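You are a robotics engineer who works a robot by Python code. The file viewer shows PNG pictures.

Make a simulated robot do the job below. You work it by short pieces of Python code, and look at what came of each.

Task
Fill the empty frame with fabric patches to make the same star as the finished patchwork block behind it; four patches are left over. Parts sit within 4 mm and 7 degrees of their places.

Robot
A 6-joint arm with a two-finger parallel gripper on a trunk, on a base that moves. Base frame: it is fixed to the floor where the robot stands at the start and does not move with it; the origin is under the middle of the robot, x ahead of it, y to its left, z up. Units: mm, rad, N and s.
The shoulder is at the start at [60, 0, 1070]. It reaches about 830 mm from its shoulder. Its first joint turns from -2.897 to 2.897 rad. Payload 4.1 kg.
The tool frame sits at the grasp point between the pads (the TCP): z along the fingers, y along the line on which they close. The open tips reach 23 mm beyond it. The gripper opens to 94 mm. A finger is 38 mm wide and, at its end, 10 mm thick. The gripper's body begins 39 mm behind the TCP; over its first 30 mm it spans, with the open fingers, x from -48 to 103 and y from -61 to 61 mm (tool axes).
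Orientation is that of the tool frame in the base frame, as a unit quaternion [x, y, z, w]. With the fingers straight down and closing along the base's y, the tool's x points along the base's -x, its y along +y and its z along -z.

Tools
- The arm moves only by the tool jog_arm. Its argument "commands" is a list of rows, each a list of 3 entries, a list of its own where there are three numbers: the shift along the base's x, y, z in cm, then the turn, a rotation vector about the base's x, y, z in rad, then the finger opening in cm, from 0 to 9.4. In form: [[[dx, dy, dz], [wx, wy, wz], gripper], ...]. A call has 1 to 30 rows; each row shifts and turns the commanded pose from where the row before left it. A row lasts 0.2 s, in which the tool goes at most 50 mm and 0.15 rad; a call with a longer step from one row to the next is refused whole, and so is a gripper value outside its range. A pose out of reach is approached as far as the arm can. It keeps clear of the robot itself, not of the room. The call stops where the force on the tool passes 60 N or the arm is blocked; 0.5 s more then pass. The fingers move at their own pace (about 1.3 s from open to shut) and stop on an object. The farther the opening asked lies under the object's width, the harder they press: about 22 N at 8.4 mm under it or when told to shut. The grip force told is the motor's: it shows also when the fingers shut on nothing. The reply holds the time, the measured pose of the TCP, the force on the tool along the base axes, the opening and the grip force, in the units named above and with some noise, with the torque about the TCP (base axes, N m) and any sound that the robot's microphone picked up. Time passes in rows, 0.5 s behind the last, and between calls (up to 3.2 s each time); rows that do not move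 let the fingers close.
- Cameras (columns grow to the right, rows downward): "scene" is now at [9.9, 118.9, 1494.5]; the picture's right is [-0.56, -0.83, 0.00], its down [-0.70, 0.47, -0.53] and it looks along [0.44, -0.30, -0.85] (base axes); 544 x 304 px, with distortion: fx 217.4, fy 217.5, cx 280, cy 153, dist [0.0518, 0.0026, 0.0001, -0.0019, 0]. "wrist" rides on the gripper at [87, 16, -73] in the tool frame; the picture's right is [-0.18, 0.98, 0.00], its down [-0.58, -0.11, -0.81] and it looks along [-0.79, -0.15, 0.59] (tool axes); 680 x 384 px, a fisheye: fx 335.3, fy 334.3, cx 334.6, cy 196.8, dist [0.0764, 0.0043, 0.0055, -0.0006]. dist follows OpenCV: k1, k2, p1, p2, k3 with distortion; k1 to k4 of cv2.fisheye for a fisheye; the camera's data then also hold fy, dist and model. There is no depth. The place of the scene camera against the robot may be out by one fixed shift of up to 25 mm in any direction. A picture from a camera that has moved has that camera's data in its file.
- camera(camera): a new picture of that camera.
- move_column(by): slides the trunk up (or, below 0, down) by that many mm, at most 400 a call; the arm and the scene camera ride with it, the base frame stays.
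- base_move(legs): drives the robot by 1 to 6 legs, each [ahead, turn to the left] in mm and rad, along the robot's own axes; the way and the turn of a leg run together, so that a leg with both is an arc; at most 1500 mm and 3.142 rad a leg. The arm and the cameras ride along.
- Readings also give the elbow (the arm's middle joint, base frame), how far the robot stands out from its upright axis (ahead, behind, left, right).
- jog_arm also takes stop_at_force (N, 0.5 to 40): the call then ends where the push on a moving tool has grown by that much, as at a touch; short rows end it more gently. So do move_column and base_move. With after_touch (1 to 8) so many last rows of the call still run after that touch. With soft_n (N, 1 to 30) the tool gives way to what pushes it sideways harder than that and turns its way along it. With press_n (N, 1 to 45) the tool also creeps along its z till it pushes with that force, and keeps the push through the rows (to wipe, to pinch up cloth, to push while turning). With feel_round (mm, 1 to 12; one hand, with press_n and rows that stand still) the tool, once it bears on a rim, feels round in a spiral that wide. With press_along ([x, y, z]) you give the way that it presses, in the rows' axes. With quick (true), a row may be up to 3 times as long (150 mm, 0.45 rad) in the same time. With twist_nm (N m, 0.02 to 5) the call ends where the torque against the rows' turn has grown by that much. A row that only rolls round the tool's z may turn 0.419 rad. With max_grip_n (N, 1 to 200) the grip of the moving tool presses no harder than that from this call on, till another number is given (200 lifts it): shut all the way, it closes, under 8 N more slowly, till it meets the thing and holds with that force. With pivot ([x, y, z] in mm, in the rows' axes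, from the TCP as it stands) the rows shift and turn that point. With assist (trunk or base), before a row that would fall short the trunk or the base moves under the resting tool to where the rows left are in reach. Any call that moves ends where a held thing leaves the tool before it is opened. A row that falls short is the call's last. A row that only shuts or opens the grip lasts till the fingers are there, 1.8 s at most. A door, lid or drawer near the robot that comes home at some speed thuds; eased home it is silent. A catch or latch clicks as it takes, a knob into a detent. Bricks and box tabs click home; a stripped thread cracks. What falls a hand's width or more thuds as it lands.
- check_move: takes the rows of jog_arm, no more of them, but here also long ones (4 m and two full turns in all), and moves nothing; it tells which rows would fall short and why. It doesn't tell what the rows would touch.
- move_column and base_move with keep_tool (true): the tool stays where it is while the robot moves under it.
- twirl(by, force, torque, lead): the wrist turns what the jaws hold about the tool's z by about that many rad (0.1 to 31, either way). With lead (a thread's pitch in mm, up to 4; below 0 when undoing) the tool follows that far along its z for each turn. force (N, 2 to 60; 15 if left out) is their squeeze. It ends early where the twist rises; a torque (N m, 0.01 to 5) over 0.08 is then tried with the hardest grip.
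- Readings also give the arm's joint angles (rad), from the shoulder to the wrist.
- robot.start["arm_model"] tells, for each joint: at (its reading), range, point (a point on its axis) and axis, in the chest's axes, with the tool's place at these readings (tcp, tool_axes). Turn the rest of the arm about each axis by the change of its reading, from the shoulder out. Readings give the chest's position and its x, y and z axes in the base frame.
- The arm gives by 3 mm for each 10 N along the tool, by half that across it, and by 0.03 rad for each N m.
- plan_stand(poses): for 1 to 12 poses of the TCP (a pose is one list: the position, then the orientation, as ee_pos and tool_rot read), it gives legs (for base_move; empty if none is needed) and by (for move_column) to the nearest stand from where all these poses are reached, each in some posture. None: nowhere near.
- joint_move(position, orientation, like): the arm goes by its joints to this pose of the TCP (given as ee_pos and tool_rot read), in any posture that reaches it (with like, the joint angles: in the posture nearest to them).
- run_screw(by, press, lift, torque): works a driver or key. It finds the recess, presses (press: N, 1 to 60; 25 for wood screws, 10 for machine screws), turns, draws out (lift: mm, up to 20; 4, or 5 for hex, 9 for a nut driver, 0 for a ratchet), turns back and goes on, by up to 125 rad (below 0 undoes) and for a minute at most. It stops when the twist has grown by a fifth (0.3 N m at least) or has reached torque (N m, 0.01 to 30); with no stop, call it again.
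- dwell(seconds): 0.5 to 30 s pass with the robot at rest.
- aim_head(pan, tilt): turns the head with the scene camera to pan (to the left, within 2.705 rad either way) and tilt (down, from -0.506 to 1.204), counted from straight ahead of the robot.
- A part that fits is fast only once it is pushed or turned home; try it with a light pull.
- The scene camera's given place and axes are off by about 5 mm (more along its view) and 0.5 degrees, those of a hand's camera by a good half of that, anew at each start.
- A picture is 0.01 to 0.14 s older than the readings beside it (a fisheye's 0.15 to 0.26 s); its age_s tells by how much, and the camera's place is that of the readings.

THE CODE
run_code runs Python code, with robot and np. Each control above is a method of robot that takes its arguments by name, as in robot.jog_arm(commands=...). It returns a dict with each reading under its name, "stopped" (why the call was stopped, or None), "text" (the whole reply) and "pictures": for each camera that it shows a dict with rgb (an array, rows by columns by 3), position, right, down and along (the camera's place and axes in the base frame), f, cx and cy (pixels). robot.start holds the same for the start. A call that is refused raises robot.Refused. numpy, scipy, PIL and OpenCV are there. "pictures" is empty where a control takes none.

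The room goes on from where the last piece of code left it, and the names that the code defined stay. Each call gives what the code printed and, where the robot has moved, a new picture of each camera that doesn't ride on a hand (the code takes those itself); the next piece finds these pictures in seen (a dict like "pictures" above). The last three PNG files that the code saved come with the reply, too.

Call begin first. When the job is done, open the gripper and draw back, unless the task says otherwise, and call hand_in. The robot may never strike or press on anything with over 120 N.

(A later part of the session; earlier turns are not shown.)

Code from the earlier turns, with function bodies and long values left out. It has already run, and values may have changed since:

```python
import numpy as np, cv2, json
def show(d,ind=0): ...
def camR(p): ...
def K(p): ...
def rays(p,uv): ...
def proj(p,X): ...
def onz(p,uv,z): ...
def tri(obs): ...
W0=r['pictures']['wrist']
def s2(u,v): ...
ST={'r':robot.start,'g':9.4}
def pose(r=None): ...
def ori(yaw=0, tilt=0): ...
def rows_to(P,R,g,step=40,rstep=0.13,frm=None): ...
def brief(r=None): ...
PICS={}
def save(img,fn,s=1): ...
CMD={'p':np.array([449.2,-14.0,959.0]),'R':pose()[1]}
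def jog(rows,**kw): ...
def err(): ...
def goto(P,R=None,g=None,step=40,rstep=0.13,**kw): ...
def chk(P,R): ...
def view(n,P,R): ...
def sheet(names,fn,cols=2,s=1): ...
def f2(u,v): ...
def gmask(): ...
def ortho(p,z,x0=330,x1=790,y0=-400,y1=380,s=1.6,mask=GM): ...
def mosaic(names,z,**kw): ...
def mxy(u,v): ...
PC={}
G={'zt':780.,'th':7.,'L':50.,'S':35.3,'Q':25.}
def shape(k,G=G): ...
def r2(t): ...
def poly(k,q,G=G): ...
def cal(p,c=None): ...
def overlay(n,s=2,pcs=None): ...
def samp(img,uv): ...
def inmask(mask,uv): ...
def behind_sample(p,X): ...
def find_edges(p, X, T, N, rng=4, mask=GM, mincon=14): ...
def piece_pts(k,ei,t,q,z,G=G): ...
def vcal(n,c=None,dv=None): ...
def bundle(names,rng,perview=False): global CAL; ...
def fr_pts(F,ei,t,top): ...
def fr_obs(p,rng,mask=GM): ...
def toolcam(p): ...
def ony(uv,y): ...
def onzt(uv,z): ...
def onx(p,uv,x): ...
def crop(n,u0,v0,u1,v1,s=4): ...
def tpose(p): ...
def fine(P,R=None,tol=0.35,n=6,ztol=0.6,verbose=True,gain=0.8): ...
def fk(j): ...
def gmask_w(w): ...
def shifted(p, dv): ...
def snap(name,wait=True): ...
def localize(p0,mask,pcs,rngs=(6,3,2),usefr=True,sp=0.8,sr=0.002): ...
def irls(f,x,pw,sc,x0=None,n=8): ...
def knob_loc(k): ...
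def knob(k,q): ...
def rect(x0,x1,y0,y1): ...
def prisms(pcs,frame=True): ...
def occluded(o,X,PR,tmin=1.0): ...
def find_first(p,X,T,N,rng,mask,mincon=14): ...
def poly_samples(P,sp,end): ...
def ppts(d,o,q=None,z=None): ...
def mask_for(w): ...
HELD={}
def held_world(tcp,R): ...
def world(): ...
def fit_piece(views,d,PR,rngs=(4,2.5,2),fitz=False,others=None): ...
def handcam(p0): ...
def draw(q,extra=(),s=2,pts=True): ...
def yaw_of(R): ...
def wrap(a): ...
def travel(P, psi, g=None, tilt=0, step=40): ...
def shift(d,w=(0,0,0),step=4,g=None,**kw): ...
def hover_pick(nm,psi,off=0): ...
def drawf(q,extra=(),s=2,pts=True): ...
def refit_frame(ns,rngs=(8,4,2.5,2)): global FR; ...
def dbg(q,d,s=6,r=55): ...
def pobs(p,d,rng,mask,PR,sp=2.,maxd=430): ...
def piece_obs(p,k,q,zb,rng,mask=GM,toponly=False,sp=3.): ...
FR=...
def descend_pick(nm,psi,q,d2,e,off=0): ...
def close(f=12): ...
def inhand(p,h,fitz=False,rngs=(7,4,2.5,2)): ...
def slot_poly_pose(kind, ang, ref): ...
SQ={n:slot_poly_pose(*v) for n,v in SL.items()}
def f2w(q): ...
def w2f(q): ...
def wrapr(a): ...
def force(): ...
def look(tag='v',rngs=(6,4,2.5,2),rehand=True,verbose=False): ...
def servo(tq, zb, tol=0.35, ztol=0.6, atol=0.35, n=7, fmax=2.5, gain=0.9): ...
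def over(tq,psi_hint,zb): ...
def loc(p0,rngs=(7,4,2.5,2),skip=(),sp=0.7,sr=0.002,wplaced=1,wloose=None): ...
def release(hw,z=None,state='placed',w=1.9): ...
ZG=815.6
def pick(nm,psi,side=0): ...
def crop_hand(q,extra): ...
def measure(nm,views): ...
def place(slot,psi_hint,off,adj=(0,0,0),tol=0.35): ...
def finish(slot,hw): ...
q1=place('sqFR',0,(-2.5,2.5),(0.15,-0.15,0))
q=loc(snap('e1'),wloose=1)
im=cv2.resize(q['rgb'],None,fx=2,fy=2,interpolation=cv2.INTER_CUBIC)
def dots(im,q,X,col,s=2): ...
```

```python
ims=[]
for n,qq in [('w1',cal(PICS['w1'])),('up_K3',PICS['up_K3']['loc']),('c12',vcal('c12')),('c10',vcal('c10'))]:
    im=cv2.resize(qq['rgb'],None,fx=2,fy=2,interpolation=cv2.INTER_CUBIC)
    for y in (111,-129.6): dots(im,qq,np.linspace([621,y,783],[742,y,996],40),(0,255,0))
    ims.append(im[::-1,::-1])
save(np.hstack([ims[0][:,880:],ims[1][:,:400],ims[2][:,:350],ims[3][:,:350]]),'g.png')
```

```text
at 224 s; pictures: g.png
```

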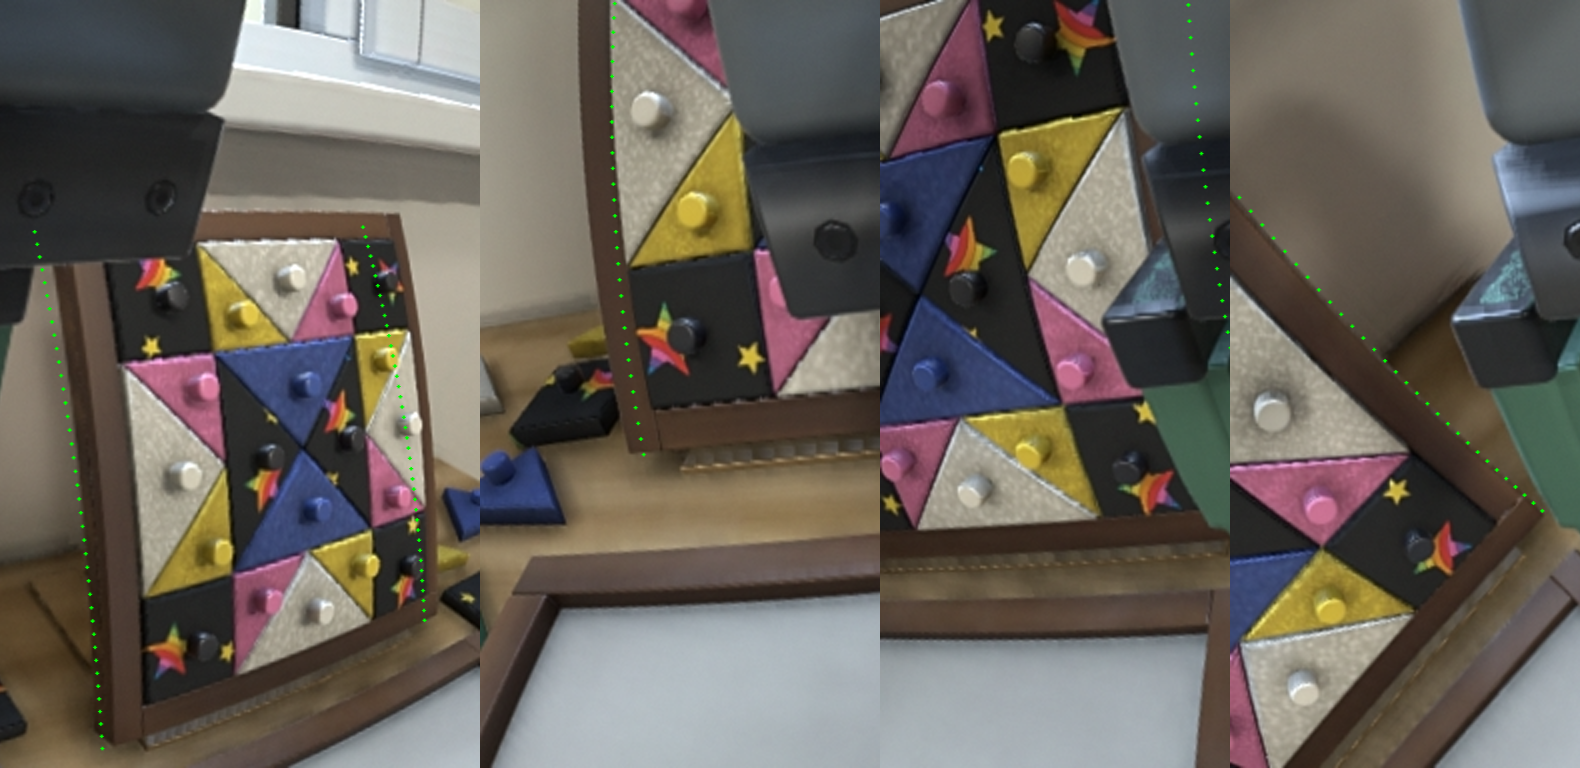

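```python
w1=cal(PICS['w1']); uk=PICS['up_K3']['loc']
print('BL',tri([(w1,f2(994,742)),(uk,f2(148,452)),(cal(PICS['s1']),f2(468,694)),(cal(PICS['s2']),f2(431,716))]))
print('BR',tri([(w1,f2(1315,612)),(vcal('c10'),f2(312,513)),(cal(PICS['s1']),f2(884,685)),(PICS['e1']['loc'],f2(1248,339))]))
print('TR',tri([(w1,f2(1280,215)),(vcal('c2'),(679-(1326-680),383-60)),(cal(W0),(660,268))]))
for n,a,b in [('white top',(657,337),(1169,278)),('yellow TL',(588,368),(1125,315)),('pink L',(533,426),(1084,388)),('yellow R',(790,419),(1267,358))]:
    print(n,tri([(cal(PICS['s1']),f2(*a)),(w1,f2(*b))]))
```

```text
BL (array([614.29, 110.12, 791.35]), [array([-0.2, -2.6]), array([-0.4,  1.3]), array([0. , 0.5]), array([-0.2,  0.7])])
BR (array([ 615.58, -130.42,  790.92]), [array([-0.6, -1.3]), array([-0.5,  0.9]), array([0.7, 0.1]), array([0.4, 1.3])])
TR (array([ 605.38,  -41.34, 1037.03]), [array([-56.6,  12.2]), array([102.9,  46.6]), array([-35.4,   6. ])])
white top (array([692.77,  -9.15, 979.01]), [array([0.1, 0.5]), array([-0.1, -0.6])])
yellow TL (array([684.  ,  27.38, 965.72]), [array([-0. , -0.1]), array([0. , 0.1])])
pink L (array([671.45,  58.02, 938.4 ]), [array([-0. , -0.3]), array([0.1, 0.4])])
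yellow R (array([671.99, -77.24, 938.56]), [array([0. , 0.4]), array([-0.1, -0.3])])
at 224 s; pictures: none, as the robot has not moved
```

```python
SN=np.array([-0.883,0,0.469]); SP=np.array([612,0,791.])
def creep(P,f=5,step=5):
    r=goto(P,step=step,stop_at_force=f)
    if r['stopped']: raise RuntimeError('creep stopped: '+str(r['stopped']))
def pick(nm,psi,side=0,zt=865,approach=True):
    d=PC[nm]; k=knob(d['k'],d['q']); Rz=r2(np.radians(psi))
    if approach: travel([k[0],k[1]+side*2,zt],psi,g=2.6)
    travel([k[0],k[1]+side,829],psi,step=10,g=2.6)
    q=loc(snap('h_'+nm),wloose=1)
    d2,n,res,sd=fit_piece([q],d,prisms([e for e in world() if e is not d])); print(nm,'seen off by',d2['q'][:2]-d['q'][:2],np.degrees(d2['q'][2]-d['q'][2]).round(1),n,round(res,2),q['info'])
    if n<20 or res>0.5 or np.abs(d2['q'][:2]-d['q'][:2]).max()>3:
        save(drawf(q,world()),'g.png'); raise RuntimeError('patch not as expected')
    k=knob(d2['k'],d2['q'])+[0,side]; e=np.r_[k,ZG+1]-q['tcp']; w=(ori(psi)*q['tR'].inv()).as_rotvec()*0.7; w[2]=0
    shift(e,w,step=3.5)
    for i in range(5):
        q=loc(snap('p_'+nm),rngs=(4,2.5,2),wloose=1); e=np.r_[k,ZG]-q['tcp']; el=Rz.T@e[:2]; F=force()
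        if F[2]>1.2: print('  touch at',q['tcp'][2]); shift([0,0,1.2]); continue
        if abs(el[0])<2 and abs(el[1])<1.3 and -0.9<e[2]<0.9: break
        shift(e*0.9)
    print('  pick err',el,e[2].round(2),'F',F,i)
    r=jog([[[0,0,0],[0,0,0],0.0]],max_grip_n=12); r=jog([[[0,0,0],[0,0,0],0.0]]*2)
    if not 9.5<ST['r']['width']<13: raise RuntimeError('bad grip')
    q=loc(snap('k_'+nm),rngs=(4,2.5,2),skip=[nm],wloose=1); hz=d['z']-q['tcp'][2]
    a=d2['q'][2]-np.radians(yaw_of(q['tR'])); kx=(Rz.T@(knob(d2['k'],d2['q'])-q['tcp'][:2]))[0]
    h=dict(d,q=np.r_[np.array([kx,0.5])-r2(a)@knob_loc(d['k']),a],z=hz,state='held')
    d['state']='held'; HELD['n']=nm; HELD['h']=h
    h,hc=inhand(PICS['k_'+nm],h); HELD['h']=h
    shift([0,0,9],step=3); p=CMD['p'].copy(); p[2]=zt; p[1]+=side; goto(p,step=12)
    h2,hc=inhand(snap('l_'+nm),h,rngs=(4,2.5,2)); HELD['h']=h2; HELD['hc']=hc
    if np.abs(h2['q'][:2]-h['q'][:2]).max()>1: print('  in-hand pose changed')
    return hc
travel([590,182,848],0); creep([665,182,845]); brief()
s=robot.camera(camera='scene')['pictures']['scene']; save(s['rgb'][20:180,90:290],'s.png',5)
```

```text
t 228.7 pos [666.5, 183.4, 843.7] q [0.001, 1.0, 0.0, -0.003] F [0.1, -0.1, -0.3] w 26.4 gf 0.1 j [-0.293, 1.295, 0.0, 0.677, 0.002, 1.176, 0.293]
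at 229 s; pictures: scene, s.png
```

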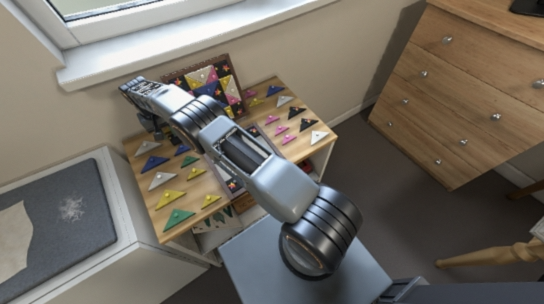

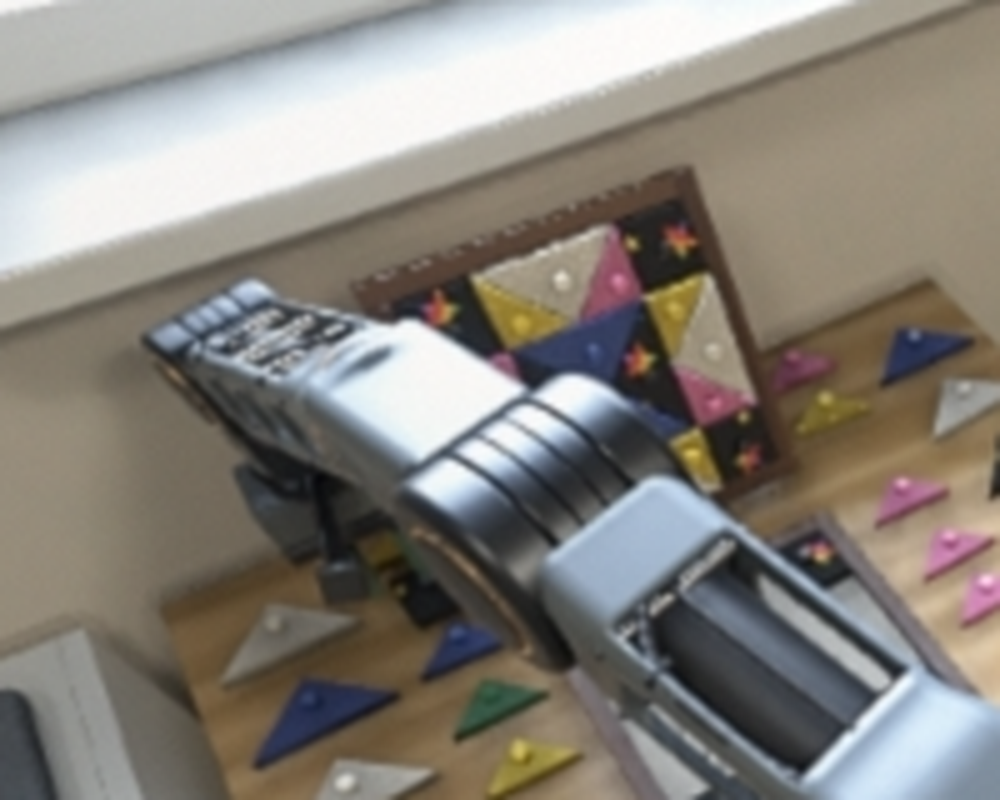

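```python
pick('K1',0,side=3,zt=848,approach=False); travel([560,182,850],0,step=20); travel([520,150,865],20)
q1=place('sqFL',90,(-2.5,-2.5),(0.1,0.1,0)); save(draw(q1,[PC['K1']],pts=False),'g1.png')
```

```text
K1 seen off by [-0.05  0.03] -0.1 58 0.08 n 0/0/193 res 9.00/0.19 sd [0.15 0.12 0.2 ] dv [ 0.07  0.41 -0.44 -0.06  0.03  0.03]
  pick err [-0.08  0.3 ] 0.15 F [ 0.22  0.31 -0.09] 1
  in hand [0.08 0.49] 3.64 z -36.65 knob [0.08 0.49] 66 0.1 [0.08 0.07] 0.25 0.0
  in hand [0.12 0.48] 3.67 z -36.65 knob [0.12 0.48] 66 0.12 [0.08 0.07] 0.25 0.0
  e [-2.39 -0.4  -3.24] a -0.11 tilt [0.16 0.16] F [-0.28 -0.02  0.07] n 93/56/398 res 0.23/0.20 sd [0.17 0.22 0.18]
  e [-0.01  0.23  0.63] a -0.16 tilt [0.21 0.15] F [-0.15  0.17 -0.52] n 94/56/394 res 0.24/0.23 sd [0.17 0.22 0.17]
  in hand [0.1  0.49] 3.56 z -36.65 knob [0.1  0.49] 54 0.13 [0.08 0.09] 0.27 0.0
  e [ 0.92  1.57 -3.36] a -0.08 tilt [0.18 0.1 ] F [ 0.17 -0.22 -0.25] n 88/53/370 res 0.29/0.21 sd [0.17 0.21 0.16]
  e [-0.26 -0.39 -0.82] a -0.08 tilt [0.16 0.19] F [ 0.34  0.   -0.16] n 90/49/369 res 0.30/0.21 sd [0.16 0.21 0.16]
  e [ 1.76  1.66 -1.64] a -0.08 tilt [0.15 0.19] F [-0.02  0.14 -0.07] n 92/50/373 res 0.29/0.22 sd [0.16 0.21 0.16]
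  e [-0.14  0.49  0.46] a -0.11 tilt [0.24 0.08] F [-0.36 -0.32  0.63] n 94/45/366 res 0.32/0.25 sd [0.15 0.21 0.16]
  e [ 0.76 -0.24 -0.63] a -0.15 tilt [0.22 0.16] F [ 0.21 -0.03 -0.39] n 90/46/368 res 0.30/0.26 sd [0.16 0.21 0.16]
  e [0.15 0.19 0.37] a -0.12 tilt [0.18 0.15] F [-0.07 -0.28  0.95] n 85/46/358 res 0.35/0.29 sd [0.16 0.22 0.16]
  after release moved [-0.15  0.28] 0.2 47 0.1 w 19.2
K1 -> sqFL as held [-0.05 -0.09] 0.12 as seen [0.09 0.02] 0.26 74 0.14 [0.09 0.09]
at 256 s; pictures: scene, g1.png
```

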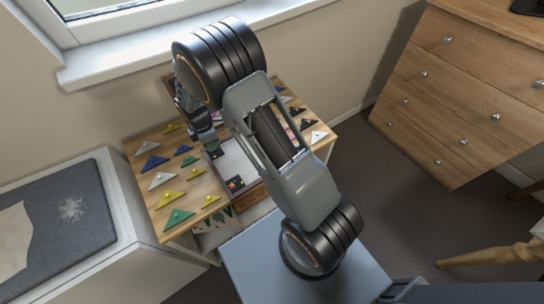

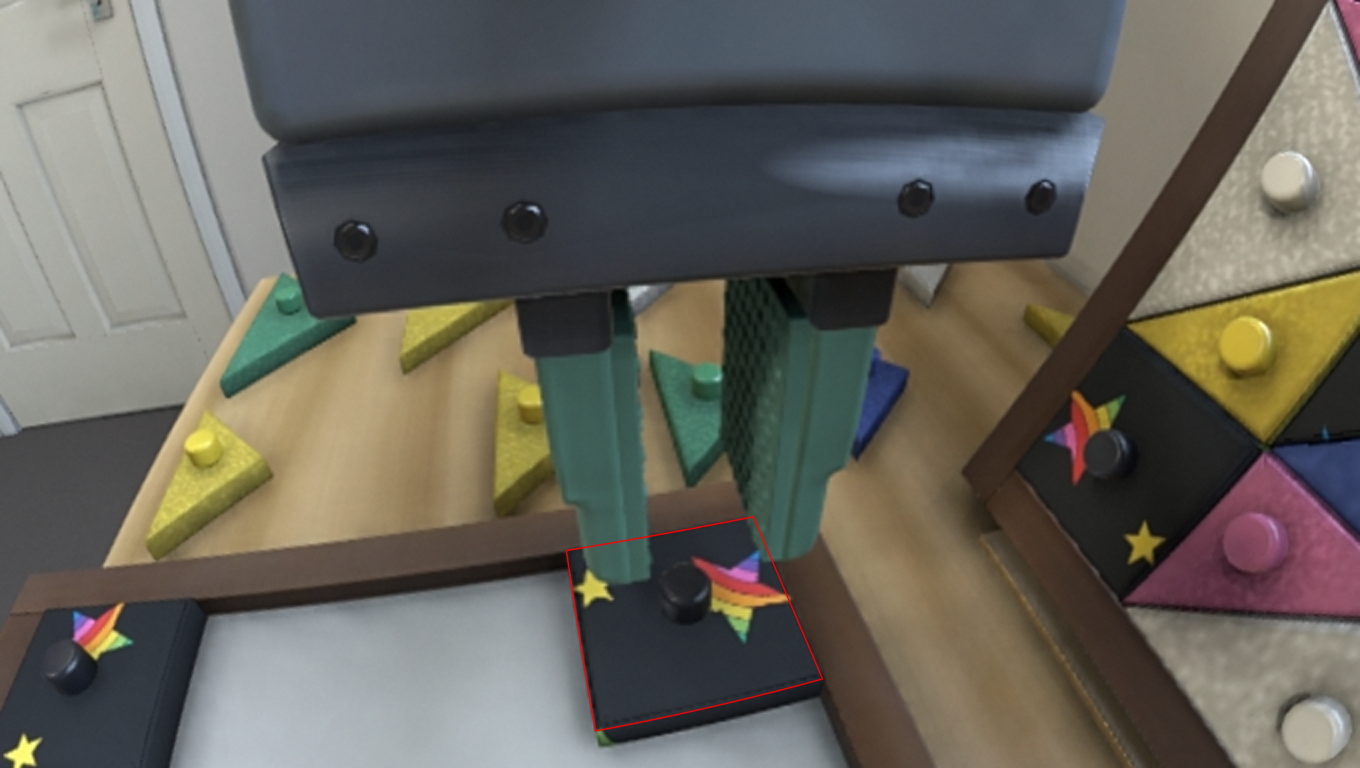

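```python
print(chk([355,-4,827],ori(0)))
travel([500,200,865],20,g=2.6)
hc=pick('W2',0); save(crop_hand(hc,[HELD['h']]),'g0.png')
q1=place('wL',-90,(0,-3),(0,0.15,0)); save(draw(q1,[PC['W2']],pts=False),'g1.png')
```

```text
every row is in reach
W2 seen off by [-0.01  0.08] 0.0 110 0.18 n 35/18/440 res 0.09/0.23 sd [0.11 0.13 0.15] dv [-1.07 -0.8  -0.45 -0.02 -0.02 -0.06]
  pick err [0.2  0.01] -0.27 F [-0.23 -0.17  0.08] 1
  in hand [-3.9  -0.05] 3.24 z -36.73 knob [0.19 0.19] 113 0.22 [0.06 0.15] 0.12 0.0
  in hand [-3.64 -0.44] 2.77 z -36.73 knob [ 0.46 -0.24] 134 0.41 [0.06 0.16] 0.13 0.0
  e [-3.27 -1.93 -0.91] a -0.28 tilt [-0.17  0.01] F [-0.27  0.12 -0.06] n 150/107/271 res 0.09/0.17 sd [0.19 0.17 0.08]
  e [ 0.25 -0.38 -0.61] a -0.26 tilt [-0.19  0.04] F [-0.06 -0.41 -0.11] n 149/107/267 res 0.11/0.16 sd [0.18 0.2  0.08]
  in hand [-3.97  0.29] 3.31 z -36.73 knob [0.12 0.53] 146 0.27 [0.05 0.17] 0.11 0.0
  e [ 0.22 -0.08 -3.41] a -0.29 tilt [-0.2  -0.03] F [-0.16  0.09 -0.17] n 138/111/266 res 0.06/0.13 sd [0.16 0.19 0.07]
  e [-0.25 -1.08 -0.07] a -0.27 tilt [-0.19 -0.03] F [-0.17 -0.07 -0.22] n 133/118/270 res 0.07/0.14 sd [0.15 0.18 0.07]
  e [ 0.33 -0.21  0.03] a 0.21 tilt [-0.23 -0.01] F [-0.18 -0.25 -0.11] n 136/118/272 res 0.08/0.18 sd [0.15 0.19 0.07]
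  e [ 0.32  2.17 -0.76] a 0.20 tilt [-0.23 -0.01] F [-0.21  0.17 -0.26] n 136/118/272 res 0.09/0.17 sd [0.15 0.19 0.07]
  e [0.23 0.38 0.37] a 0.16 tilt [-0.22 -0.03] F [ 0.03 -0.31 -0.04] n 130/120/271 res 0.06/0.17 sd [0.15 0.2  0.07]
  e [ 0.33  0.17 -0.5 ] a 0.21 tilt [-0.19  0.  ] F [0.15 0.29 0.16] n 132/119/272 res 0.06/0.16 sd [0.15 0.19 0.07]
  after release moved [0.64 0.26] 0.5 96 0.11 w 19.3
W2 -> wL as held [-0.33 -0.02] -0.21 as seen [0.4 0. ] 0.33 124 0.12 [0.13 0.06]
at 285 s; pictures: scene, g0.png, g1.png
```

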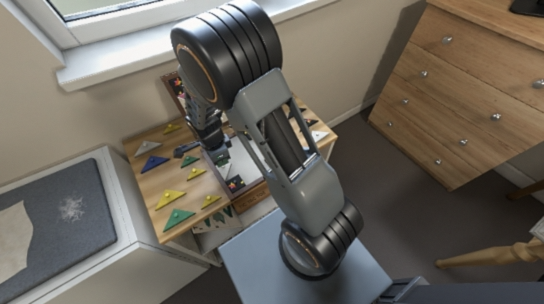

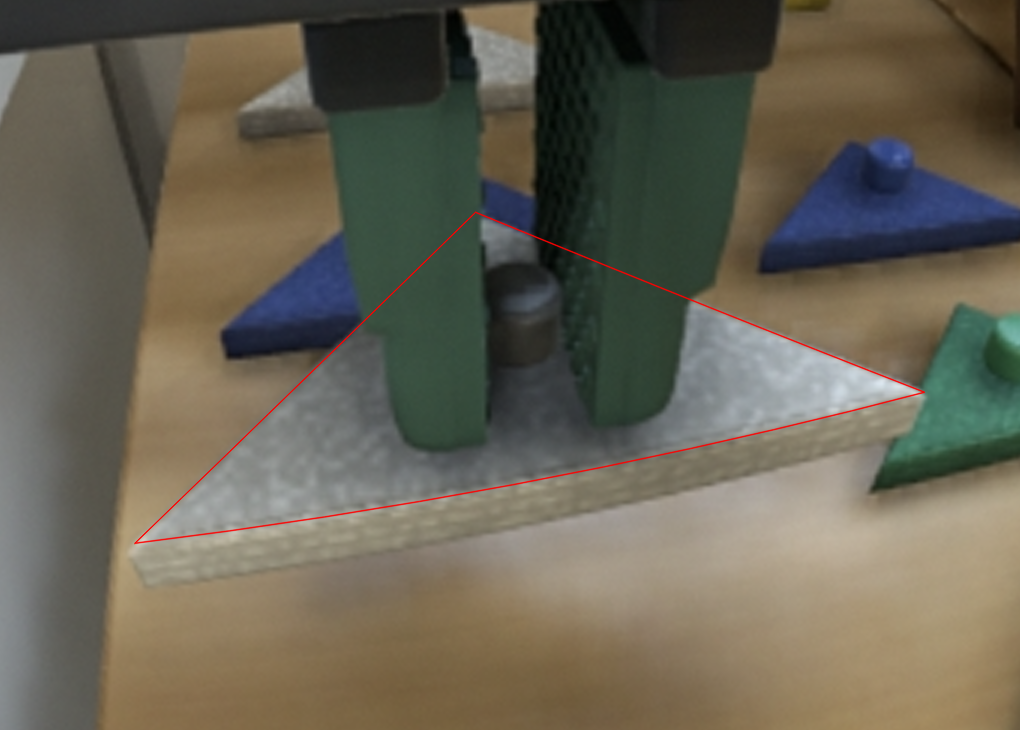

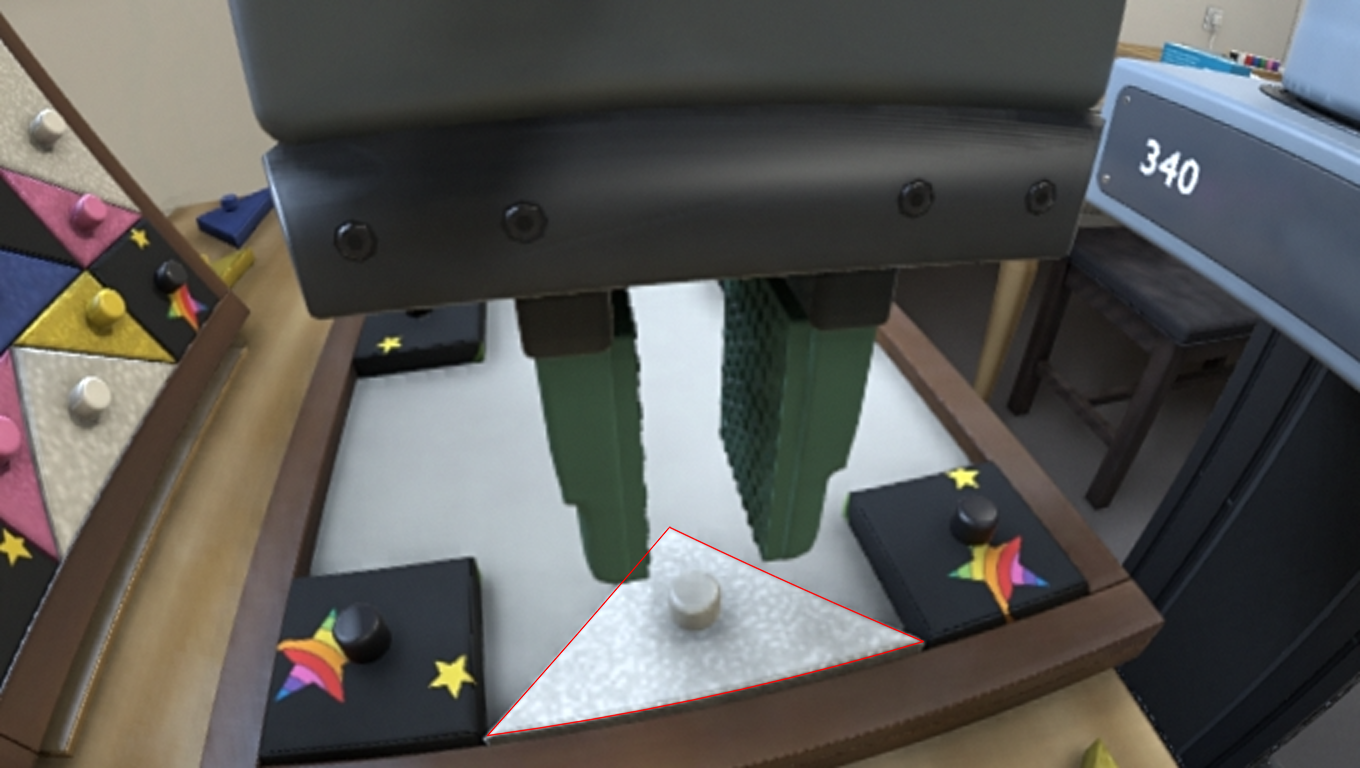

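```python
PC['W2']['q']=f2w(SQ['wL']+[0.3,0,np.radians(0.25)])
def inhand_multi(ps,h,rngs=(3,2.5,2),tag=''):
    h=dict(h); hcs=[handcam(p) for p in ps]; x=h['q'].copy(); xi=x.copy()
    for rng in rngs:
        h['q']=x; PR=prisms([h],False); OB=[(p,pobs(p,h,rng,p['mask'],PR,sp=1.5)) for p in hcs]; OB=[(p,o) for p,o in OB if o]
        f=lambda v:np.concatenate([((proj(p,ppts(h,o,v))-o['m'])*o['n']).sum(1) for p,o in OB]+[np.full(200*len(OB),(knob(h['k'],v)[1]-0.52)*0.7)])
        x=irls(f,x,np.array([1/3,1/3,1/0.1]),rng/4,x0=xi)
    h['q']=x; r_=ST['res'][:-200*len(OB)]
    print('  hand'+tag,'knob',knob(h['k'],x),'ang %.2f'%np.degrees(x[2]),'z %.2f'%h['z'],len(r_),np.median(np.abs(r_)).round(2)); return h
def place(slot,psi_hint,off,adj=(0,0,0),tol=0.35):
    nm=HELD['n']; tq=SQ[slot]+np.array(adj,float); off=np.r_[off,0.]
    psi=over(tq+off,psi_hint,807)
    p=snap('v0'); hv=inhand_multi([p],HELD['h'],tag=' hover')
    if np.abs(hv['q'][:2]-HELD['h']['q'][:2]).max()>0.8 or abs(hv['q'][2]-HELD['h']['q'][2])>0.025:
        save(crop_hand(handcam(p),[HELD['h']]),'g.png'); raise RuntimeError('in-hand changed')
    HELD['h']=inhand_multi([PICS['k_'+nm],PICS['l_'+nm],p],HELD['h'],tag=' all')
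    return place2(slot,tq,off,tol)
def place2(slot,tq,off,tol=0.35):
    q,hw,ok=servo(tq+off,805,tol=min(0.9,max(0.4,np.linalg.norm(off)*0.35)),ztol=1.5,atol=0.4)
    if not ok or q['nf']<30 or q['rf']>0.6: save(drawf(q,world()+[hw]),'g.png'); raise RuntimeError('hover check')
    shift([0,0,793.5-hw['z']],step=2)
    q,hw,ok=servo(tq+off*0.6,FR[5]+1.5,tol=1.0,ztol=1.2)
    if not ok: save(drawf(q,world()+[hw]),'g.png'); raise RuntimeError('low check')
    q,hw,ok=servo(tq,FR[5]+0.7,n=10,tol=tol,ztol=0.7)
    if not ok: save(drawf(q,world()+[hw]),'g.png'); raise RuntimeError('final check')
    return finish(slot,hw)
def servo(tq,zb,tol=0.35,ztol=0.6,atol=0.35,n=7,fmax=2.5,gain=0.9):
    for i in range(n):
        q,hw=look(); F=force(); e=np.r_[tq[:2]-w2f(hw['q'])[:2],zb-hw['z']]; ea=wrapr(tq[2]-w2f(hw['q'])[2])
        tilt=np.degrees((ori(yaw_of(q['tR']))*q['tR'].inv()).as_rotvec())
        good=np.abs(e[:2]).max()<tol and abs(e[2])<ztol and abs(np.degrees(ea))<atol; big=np.linalg.norm(F)>fmax
        if good or big or i==n-1 or np.linalg.norm(F)>1.2: print('  %d e'%i,e,'a %.2f'%np.degrees(ea),'tilt',tilt[:2],'F',F,q['info'].split(' dv')[0])
        if big: print('  FORCE'); return q,hw,False
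        if good: return q,hw,True
        if i==n-1: break
        w=np.radians(np.where(np.abs(tilt)>0.3,tilt*0.7,0)); w[2]=ea*gain if abs(np.degrees(ea))>atol*0.85 else 0
        shift(np.r_[r2(FR[2])@e[:2],e[2]]*gain,w,step=2)
    return q,hw,False
_pick=pick
def pick(nm,psi,**kw):
    hc=_pick(nm,psi,**kw); HELD['h']=inhand_multi([PICS['k_'+nm],PICS['l_'+nm]],HELD['h']); return hc
travel([480,-200,865],0,g=2.6)
pick('W3',0); travel([540,-250,865],0); q1=place('wR',90,(0,3),(0,-0.15,0)); save(draw(q1,[PC['W3']],pts=False),'g1.png')
pick('W4',0); q1=place('wN',0,(3,0),(-0.05,0,0)); save(draw(q1,[PC['W4']],pts=False),'g2.png')
```

```text
W3 seen off by [ 0.08 -0.17] -0.2 122 0.4 n 0/0/268 res 9.00/0.49 sd [0.19 0.15 0.26] dv [ 0.5  -0.11 -0.37 -0.01 -0.01 -0.01]
  pick err [-0.54  0.34] -0.02 F [0.16 0.03 0.06] 1
  in hand [-4.78  0.27] 3.95 z -36.17 knob [-0.68  0.56] 128 0.39 [0.06 0.15] 0.13 0.0
  in hand [-4.8   0.01] 3.54 z -36.17 knob [-0.71  0.26] 163 0.28 [0.05 0.14] 0.11 0.0
  hand knob [-0.69  0.48] ang 3.79 z -36.17 289 0.36
  hand hover knob [-1.04  0.45] ang 3.73 z -36.17 158 0.41
  hand all knob [-0.75  0.49] ang 3.82 z -36.17 451 0.48
  2 e [-0.45 -0.43 -0.73] a 0.13 tilt [ 0.17 -0.22] F [ 0.26 -0.02 -0.2 ] n 135/107/247 res 0.10/0.17 sd [0.21 0.09 0.1 ]
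  1 e [-0.47  0.13 -0.47] a 0.11 tilt [ 0.11 -0.18] F [-0.01 -0.12 -0.19] n 102/113/237 res 0.14/0.20 sd [0.19 0.18 0.09]
  3 e [-0.03  0.33 -0.01] a 0.08 tilt [ 0.07 -0.13] F [0.73 2.25 0.14] n 103/116/243 res 0.13/0.19 sd [0.19 0.18 0.09]
  after release moved [ 0.47 -0.11] 0.15 103 0.13 w 19.2
W3 -> wR as held [ 0.03 -0.48] -0.08 as seen [ 0.59 -0.41] 0.02 125 0.13 [0.13 0.06]
W4 seen off by [ 0.04 -0.12] -0.1 169 0.26 n 56/103/499 res 0.30/0.30 sd [0.14 0.14 0.21] dv [-0.08 -0.36  0.07 -0.01 -0.02 -0.15]
  pick err [-0.47 -0.17] -0.16 F [ 0.52 -0.28  0.07] 1
  in hand [-4.46 -0.04] 3.27 z -36.45 knob [-0.36  0.2 ] 160 0.24 [0.05 0.14] 0.1 0.0
  in hand [-4.71  0.17] 3.37 z -36.45 knob [-0.61  0.41] 160 0.4 [0.05 0.14] 0.11 0.0
  hand knob [-0.47  0.47] ang 3.45 z -36.45 323 0.38
  hand hover knob [-0.42  0.46] ang 3.43 z -36.45 152 0.37
  hand all knob [-0.46  0.47] ang 3.46 z -36.45 475 0.38
  1 e [-0.2   0.06 -0.71] a -0.04 tilt [ 0.37 -0.09] F [ 0.22  0.07 -0.06] n 110/295/1102 res 0.09/0.34 sd [0.12 0.16 0.08]
  1 e [ 0.29 -0.13 -1.03] a -0.02 tilt [-0.04  0.21] F [-0.21  0.03 -0.07] n 92/271/1007 res 0.07/0.36 sd [0.16 0.15 0.07]
  4 e [ 0.11 -0.08 -0.15] a -0.02 tilt [-0.02  0.31] F [ 2.12 -0.36  0.04] n 93/255/981 res 0.10/0.36 sd [0.17 0.15 0.07]
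  after release moved [-0.18 -0.18] 0.14 97 0.26 w 19.3
W4 -> wN as held [-0.16  0.08] 0.02 as seen [-0.28 -0.22] 0.07 129 0.1 [0.05 0.12]
at 346 s; pictures: scene, g1.png, g2.png
```

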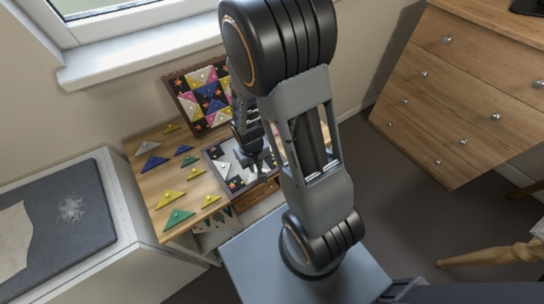

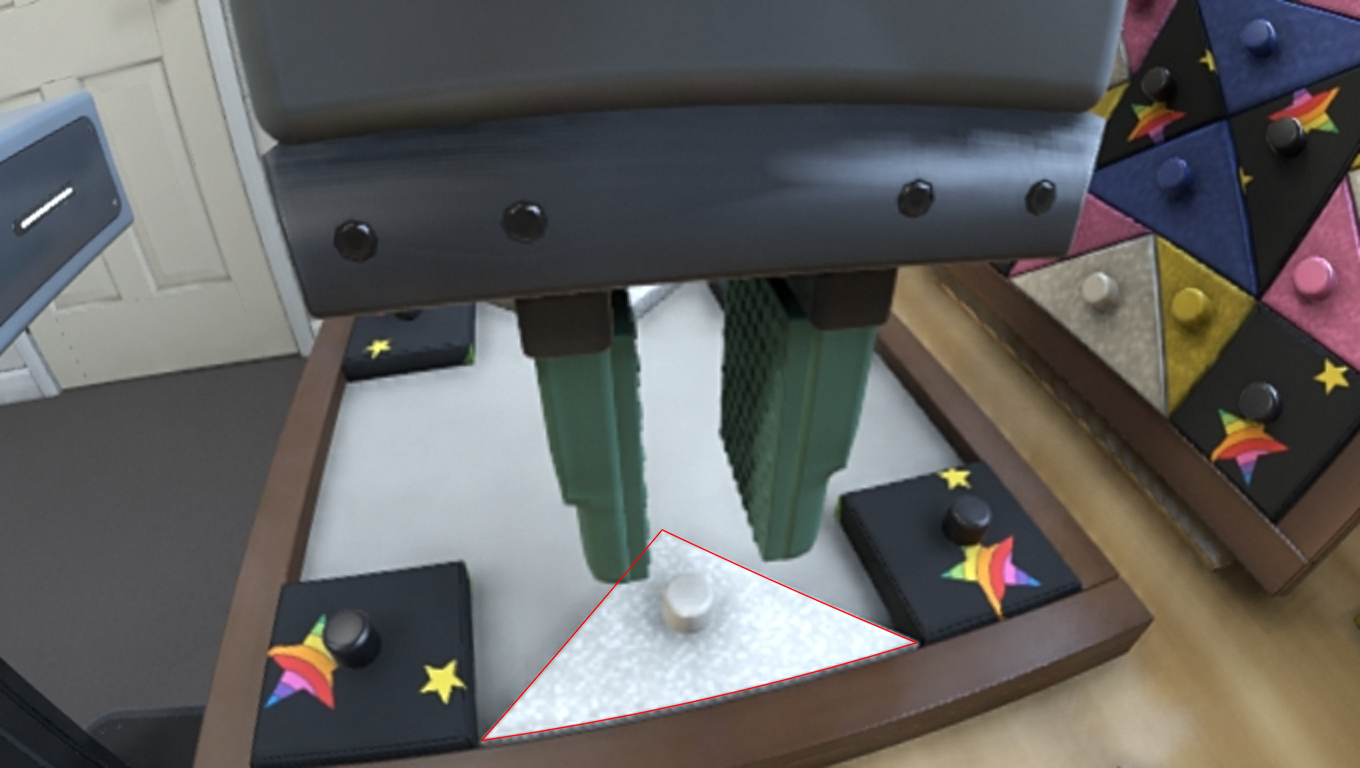

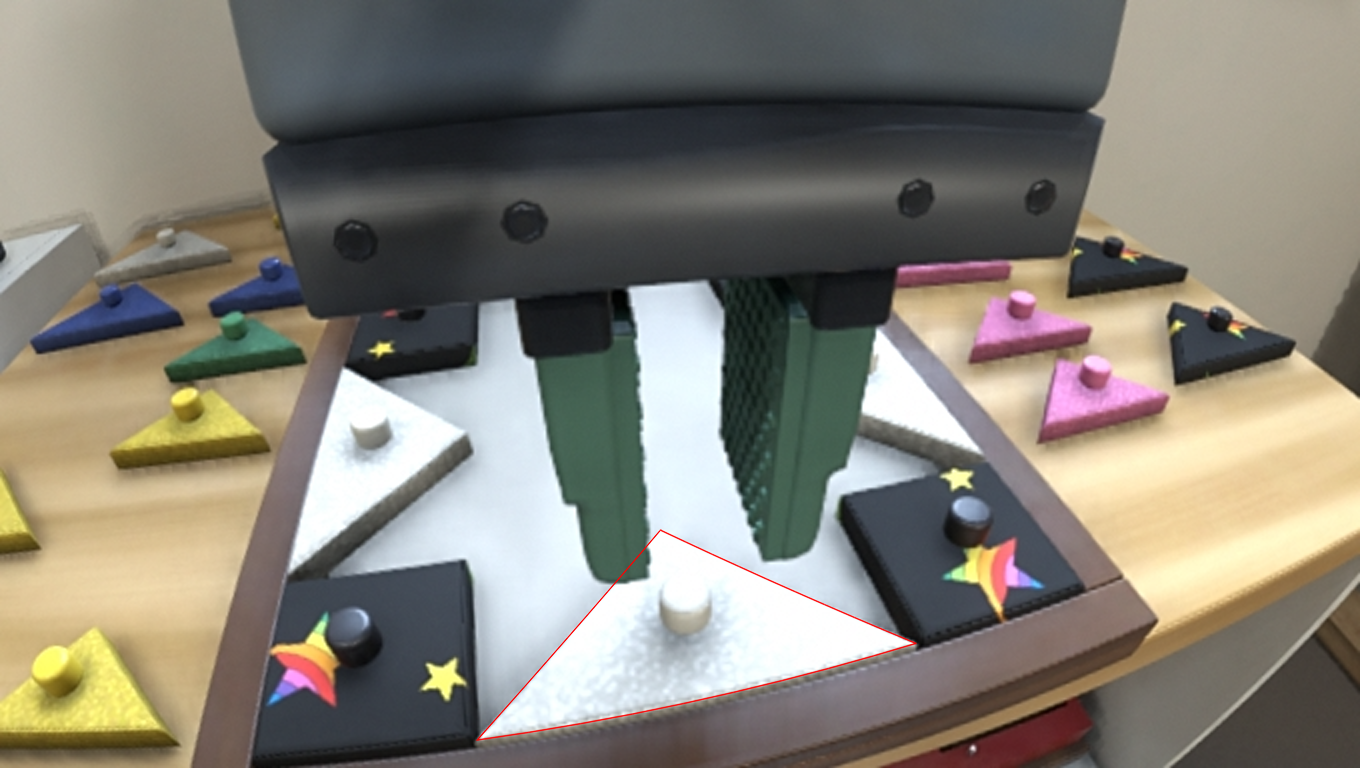

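```python
print(onz(w1,[f2(490,620),f2(700,592),f2(950,550)],G['zt']))
print(onz(vcal('c12'),[(679-(1085-680),383-(908-768)),(679-(950-680),383-(915-768))],G['zt']))
print(onz(cal(PICS['w2']),[f2(310,765),f2(450,610)],G['zt']))
print('white box back corner',tri([(w1,f2(410,617)),(cal(PICS['s1']),f2(218,527)),(PICS['e1']['loc'],f2(230,274))]))
def tcp_for_corner(k,psi,tilt,s,zc):
    R=ori(psi,tilt); u=r2(np.radians(psi))@[1,0]
    return np.r_[k-u*s,zc]-R.apply([19,0,23]),R
for nm,psi,t in [('W1',20,-22),('B2',-20,-22),('P1',0,-28),('Y1',0,-28)]:
    k=knob(PC[nm]['k'],PC[nm]['q']); P,R=tcp_for_corner(k,psi,t,6,793)
    pts=R.apply([[-19,22,23],[-19,-22,23],[-48,35,-39],[-48,-35,-39],[103,16,-55],[0,0,-177]])+P
    print(nm,P,'max x',pts[:4,0].max().round(1),'cam low',pts[4],'wrist',pts[5],chk(P,R)[:40])
```

```text
[[771.38 343.19 779.1 ]
 [774.31 215.54 779.1 ]
 [772.27  46.95 779.1 ]]
[[ 766.29 -360.17  779.1 ]
 [ 775.21 -198.27  779.1 ]]
[[769.64 260.95 779.1 ]
 [767.56 135.37 779.1 ]]
white box back corner (array([761.48, 387.66, 795.07]), [array([0.8, 0.1]), array([ 0.6, -0.1]), array([-1.6,  0.1])])
W1 [690.21 274.77 821.44] max x 730.3 cam low [575.64 250.1  833.85] wrist [627.91 252.09 985.55] every row is in reach
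B2 [ 690.4  -293.61  821.44] max x 730.5 cam low [ 586.77 -238.87  833.85] wrist [ 628.09 -270.93  985.55] every row is in reach
P1 [ 725.44 -187.54  822.23] max x 753.0 cam low [ 608.67 -171.54  822.43] wrist [ 642.34 -187.54  978.51] every row is in reach
Y1 [725.51 168.75 822.23] max x 753.1 cam low [608.74 184.75 822.43] wrist [642.41 168.75 978.51] every row is in reach
at 346 s; pictures: scene
```

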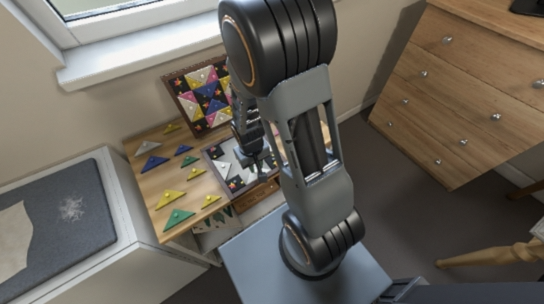

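```python
def tilt_hover(nm,psi,tilt,side=0,s=5.5):
    d=PC[nm]; k=knob(d['k'],d['q'])+[0,side]; P,R=tcp_for_corner(k,psi,tilt,s,792.8)
    travel(P+[-110,side*2,45],psi,g=2.6,tilt=tilt); goto(P+[-60,side*2,26],step=15); creep(P+[0,side,22],step=5); shift([0,-side,-9],step=3)
    q=loc(snap('th_'+nm),wloose=1); d2,n,res,sd=measure(nm,[q]); print(nm,d2['q']-d['q'],n,res,q['info'])
    k=knob(d2['k'],d2['q'])+[0,side]; P,R=tcp_for_corner(k,psi,tilt,s,792.8); print('err',P-q['tcp'],np.degrees((R*q['tR'].inv()).as_rotvec()))
    return q,P,R
def tilt_grip(nm,q,P,R):
    shift(P-q['tcp']+[0,0,1.5],step=2.5)
    for i in range(5):
        q=loc(snap('tp_'+nm),rngs=(5,3,2),wloose=1); e=P-q['tcp']; F=force(); print('  e',e,F,q['info'])
        if F[2]>1.2: shift([0,0,1.2]); P=P+[0,0,0.8]; continue
        if np.abs(e[:2]).max()<1.3 and -0.8<e[2]<1.0: break
        shift(e*0.85)
    r=jog([[[0,0,0],[0,0,0],0.0]],max_grip_n=12); r=jog([[[0,0,0],[0,0,0],0.0]]*2); brief()
    snap('tk_'+nm); return q
travel([430,100,880],0,g=2.6)
q,P,R=tilt_hover('W1',20,-22); a=crop_hand(q,[PC['W1']])
qg=tilt_grip('W1',q,P,R); save(np.hstack([draw(q,[PC['W1']],2,False)[200:700,350:1050],cv2.resize(PICS['tk_W1']['rgb'][::-1,::-1],None,fx=2,fy=2,interpolation=cv2.INTER_CUBIC)[200:700,350:1050]]),'g.png')
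```

```text
W1 [-0.04 -0.08 -0.  ] 116 0.18283191864885623 n 0/0/155 res 9.00/0.23 sd [0.25 0.15 0.2 ] dv [ 0.07 -0.11 -1.69  0.03  0.04 -0.03]
err [ -0.01  -1.41 -12.73] [ 0.05 -0.09  0.01]
  e [-0.79  1.32 -2.06] [0.24 0.12 0.09] n 0/0/148 res 9.00/0.30 sd [0.27 0.16 0.2 ] dv [ 0.86 -1.15 -1.79  0.08  0.06 -0.04]
  e [-0.12  0.64 -0.48] [-0.27  0.02  0.09] n 0/0/136 res 9.00/0.26 sd [0.28 0.16 0.19] dv [ 1.27 -0.93 -0.5   0.08  0.06 -0.05]
t 359.3 pos [691.0, 275.6, 822.7] q [-0.17, 0.967, 0.032, 0.187] F [-0.1, 0.2, 1.1] w 11.1 gf 10.8 j [-0.419, 1.293, 0.0, 0.785, -0.044, 0.682, 0.098]
at 360 s; pictures: scene, g.png
```

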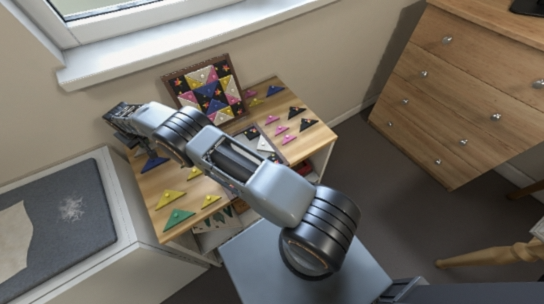

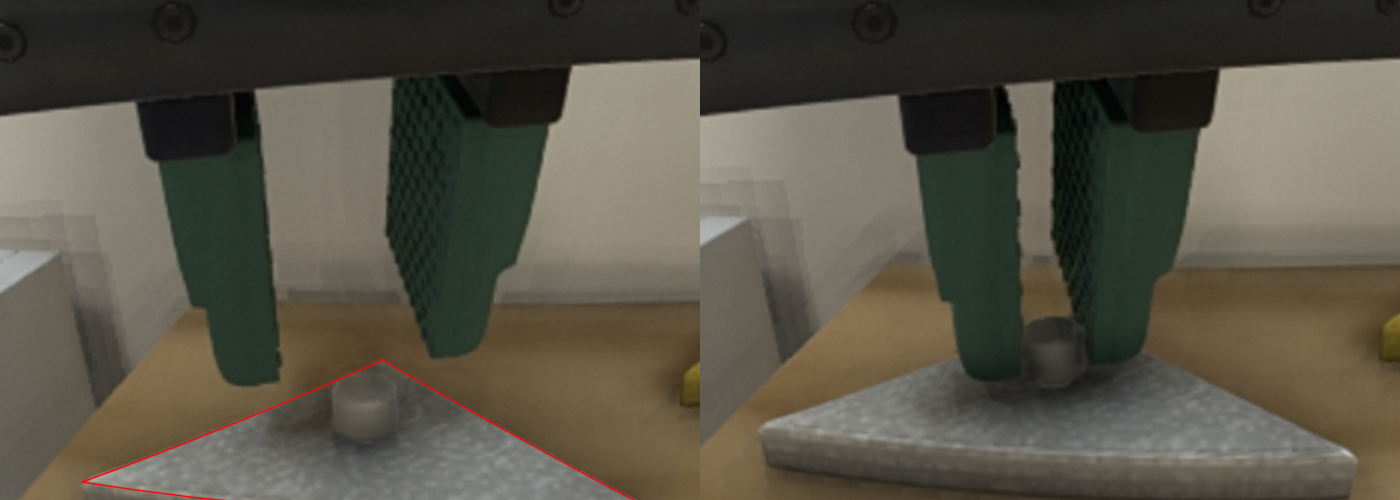

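```python
def tilt_move(nm,qg,dest,via=None,side=0):
    d=PC[nm]; k=knob(d['k'],d['q'])+[0,side]; dxy=np.array(dest,float)-k; c0=CMD['p'].copy(); d['state']='held'
    shift([-2,0,8],step=2.5); shift([-6,side,22],step=6); p=snap('tl_'+nm); w=ST['r']['width']
    if w<9.5: raise RuntimeError('lost it')
    if via is not None: goto(c0+np.r_[np.array(via)-k,30],step=15)
    goto(c0+np.r_[dxy,30],step=15); goto(c0+np.r_[dxy,5],step=6)
    for i in range(8):
        q=loc(snap('td_'+nm),wloose=1); dz=q['tcp'][2]-qg['tcp'][2]; F=force()
        if F[2]>1.0 or dz<0.5: break
        shift([0,0,-max(0.8,min(dz-0.2,2.5))])
    print('  set down dz',dz.round(2),F,q['info'])
    r=jog([[[0,0,0],[0,0,0],2.2]]); r=jog([[[0,0,0],[0,0,0],2.2]])
    d['q']=d['q']+np.r_[q['tcp'][:2]-qg['tcp'][:2]+[0,side],0]; d['state']='loose'
    shift([0,0,12],step=4); shift([0,0,30],step=10)
def relocate(nm,psi):
    d=PC[nm]; k=knob(d['k'],d['q']); travel([k[0],k[1],865],psi,g=2.6)
    q=loc(snap('r_'+nm),skip=[nm],wloose=1); d2,n,res,sd=fit_piece([q],d,prisms([e for e in world() if e is not d]),rngs=(9,6,4,2.5,2))
    print(nm,'restaged',d2['q'][:2]-d['q'][:2],np.degrees(d2['q'][2]).round(1),n,round(res,2),q['info']); d['q']=d2['q']; return q
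tilt_move('W1',qg,(527,273)); q=relocate('W1',0); save(draw(q,[PC['W1']],pts=False),'g.png')
```

```text
set down dz 0.66 [ 0.36 -0.58  2.41] n 0/0/315 res 9.00/0.63 sd [0.25 0.24 0.21] dv [-0.69 -0.55 -0.57  0.03  0.    0.  ]
W1 restaged [0.45 0.16] 1.5 147 0.16 n 68/65/411 res 0.22/0.24 sd [0.22 0.26 0.28] dv [-0.97  0.95 -0.02  0.01 -0.03  0.06]
at 374 s; pictures: scene, g.png
```

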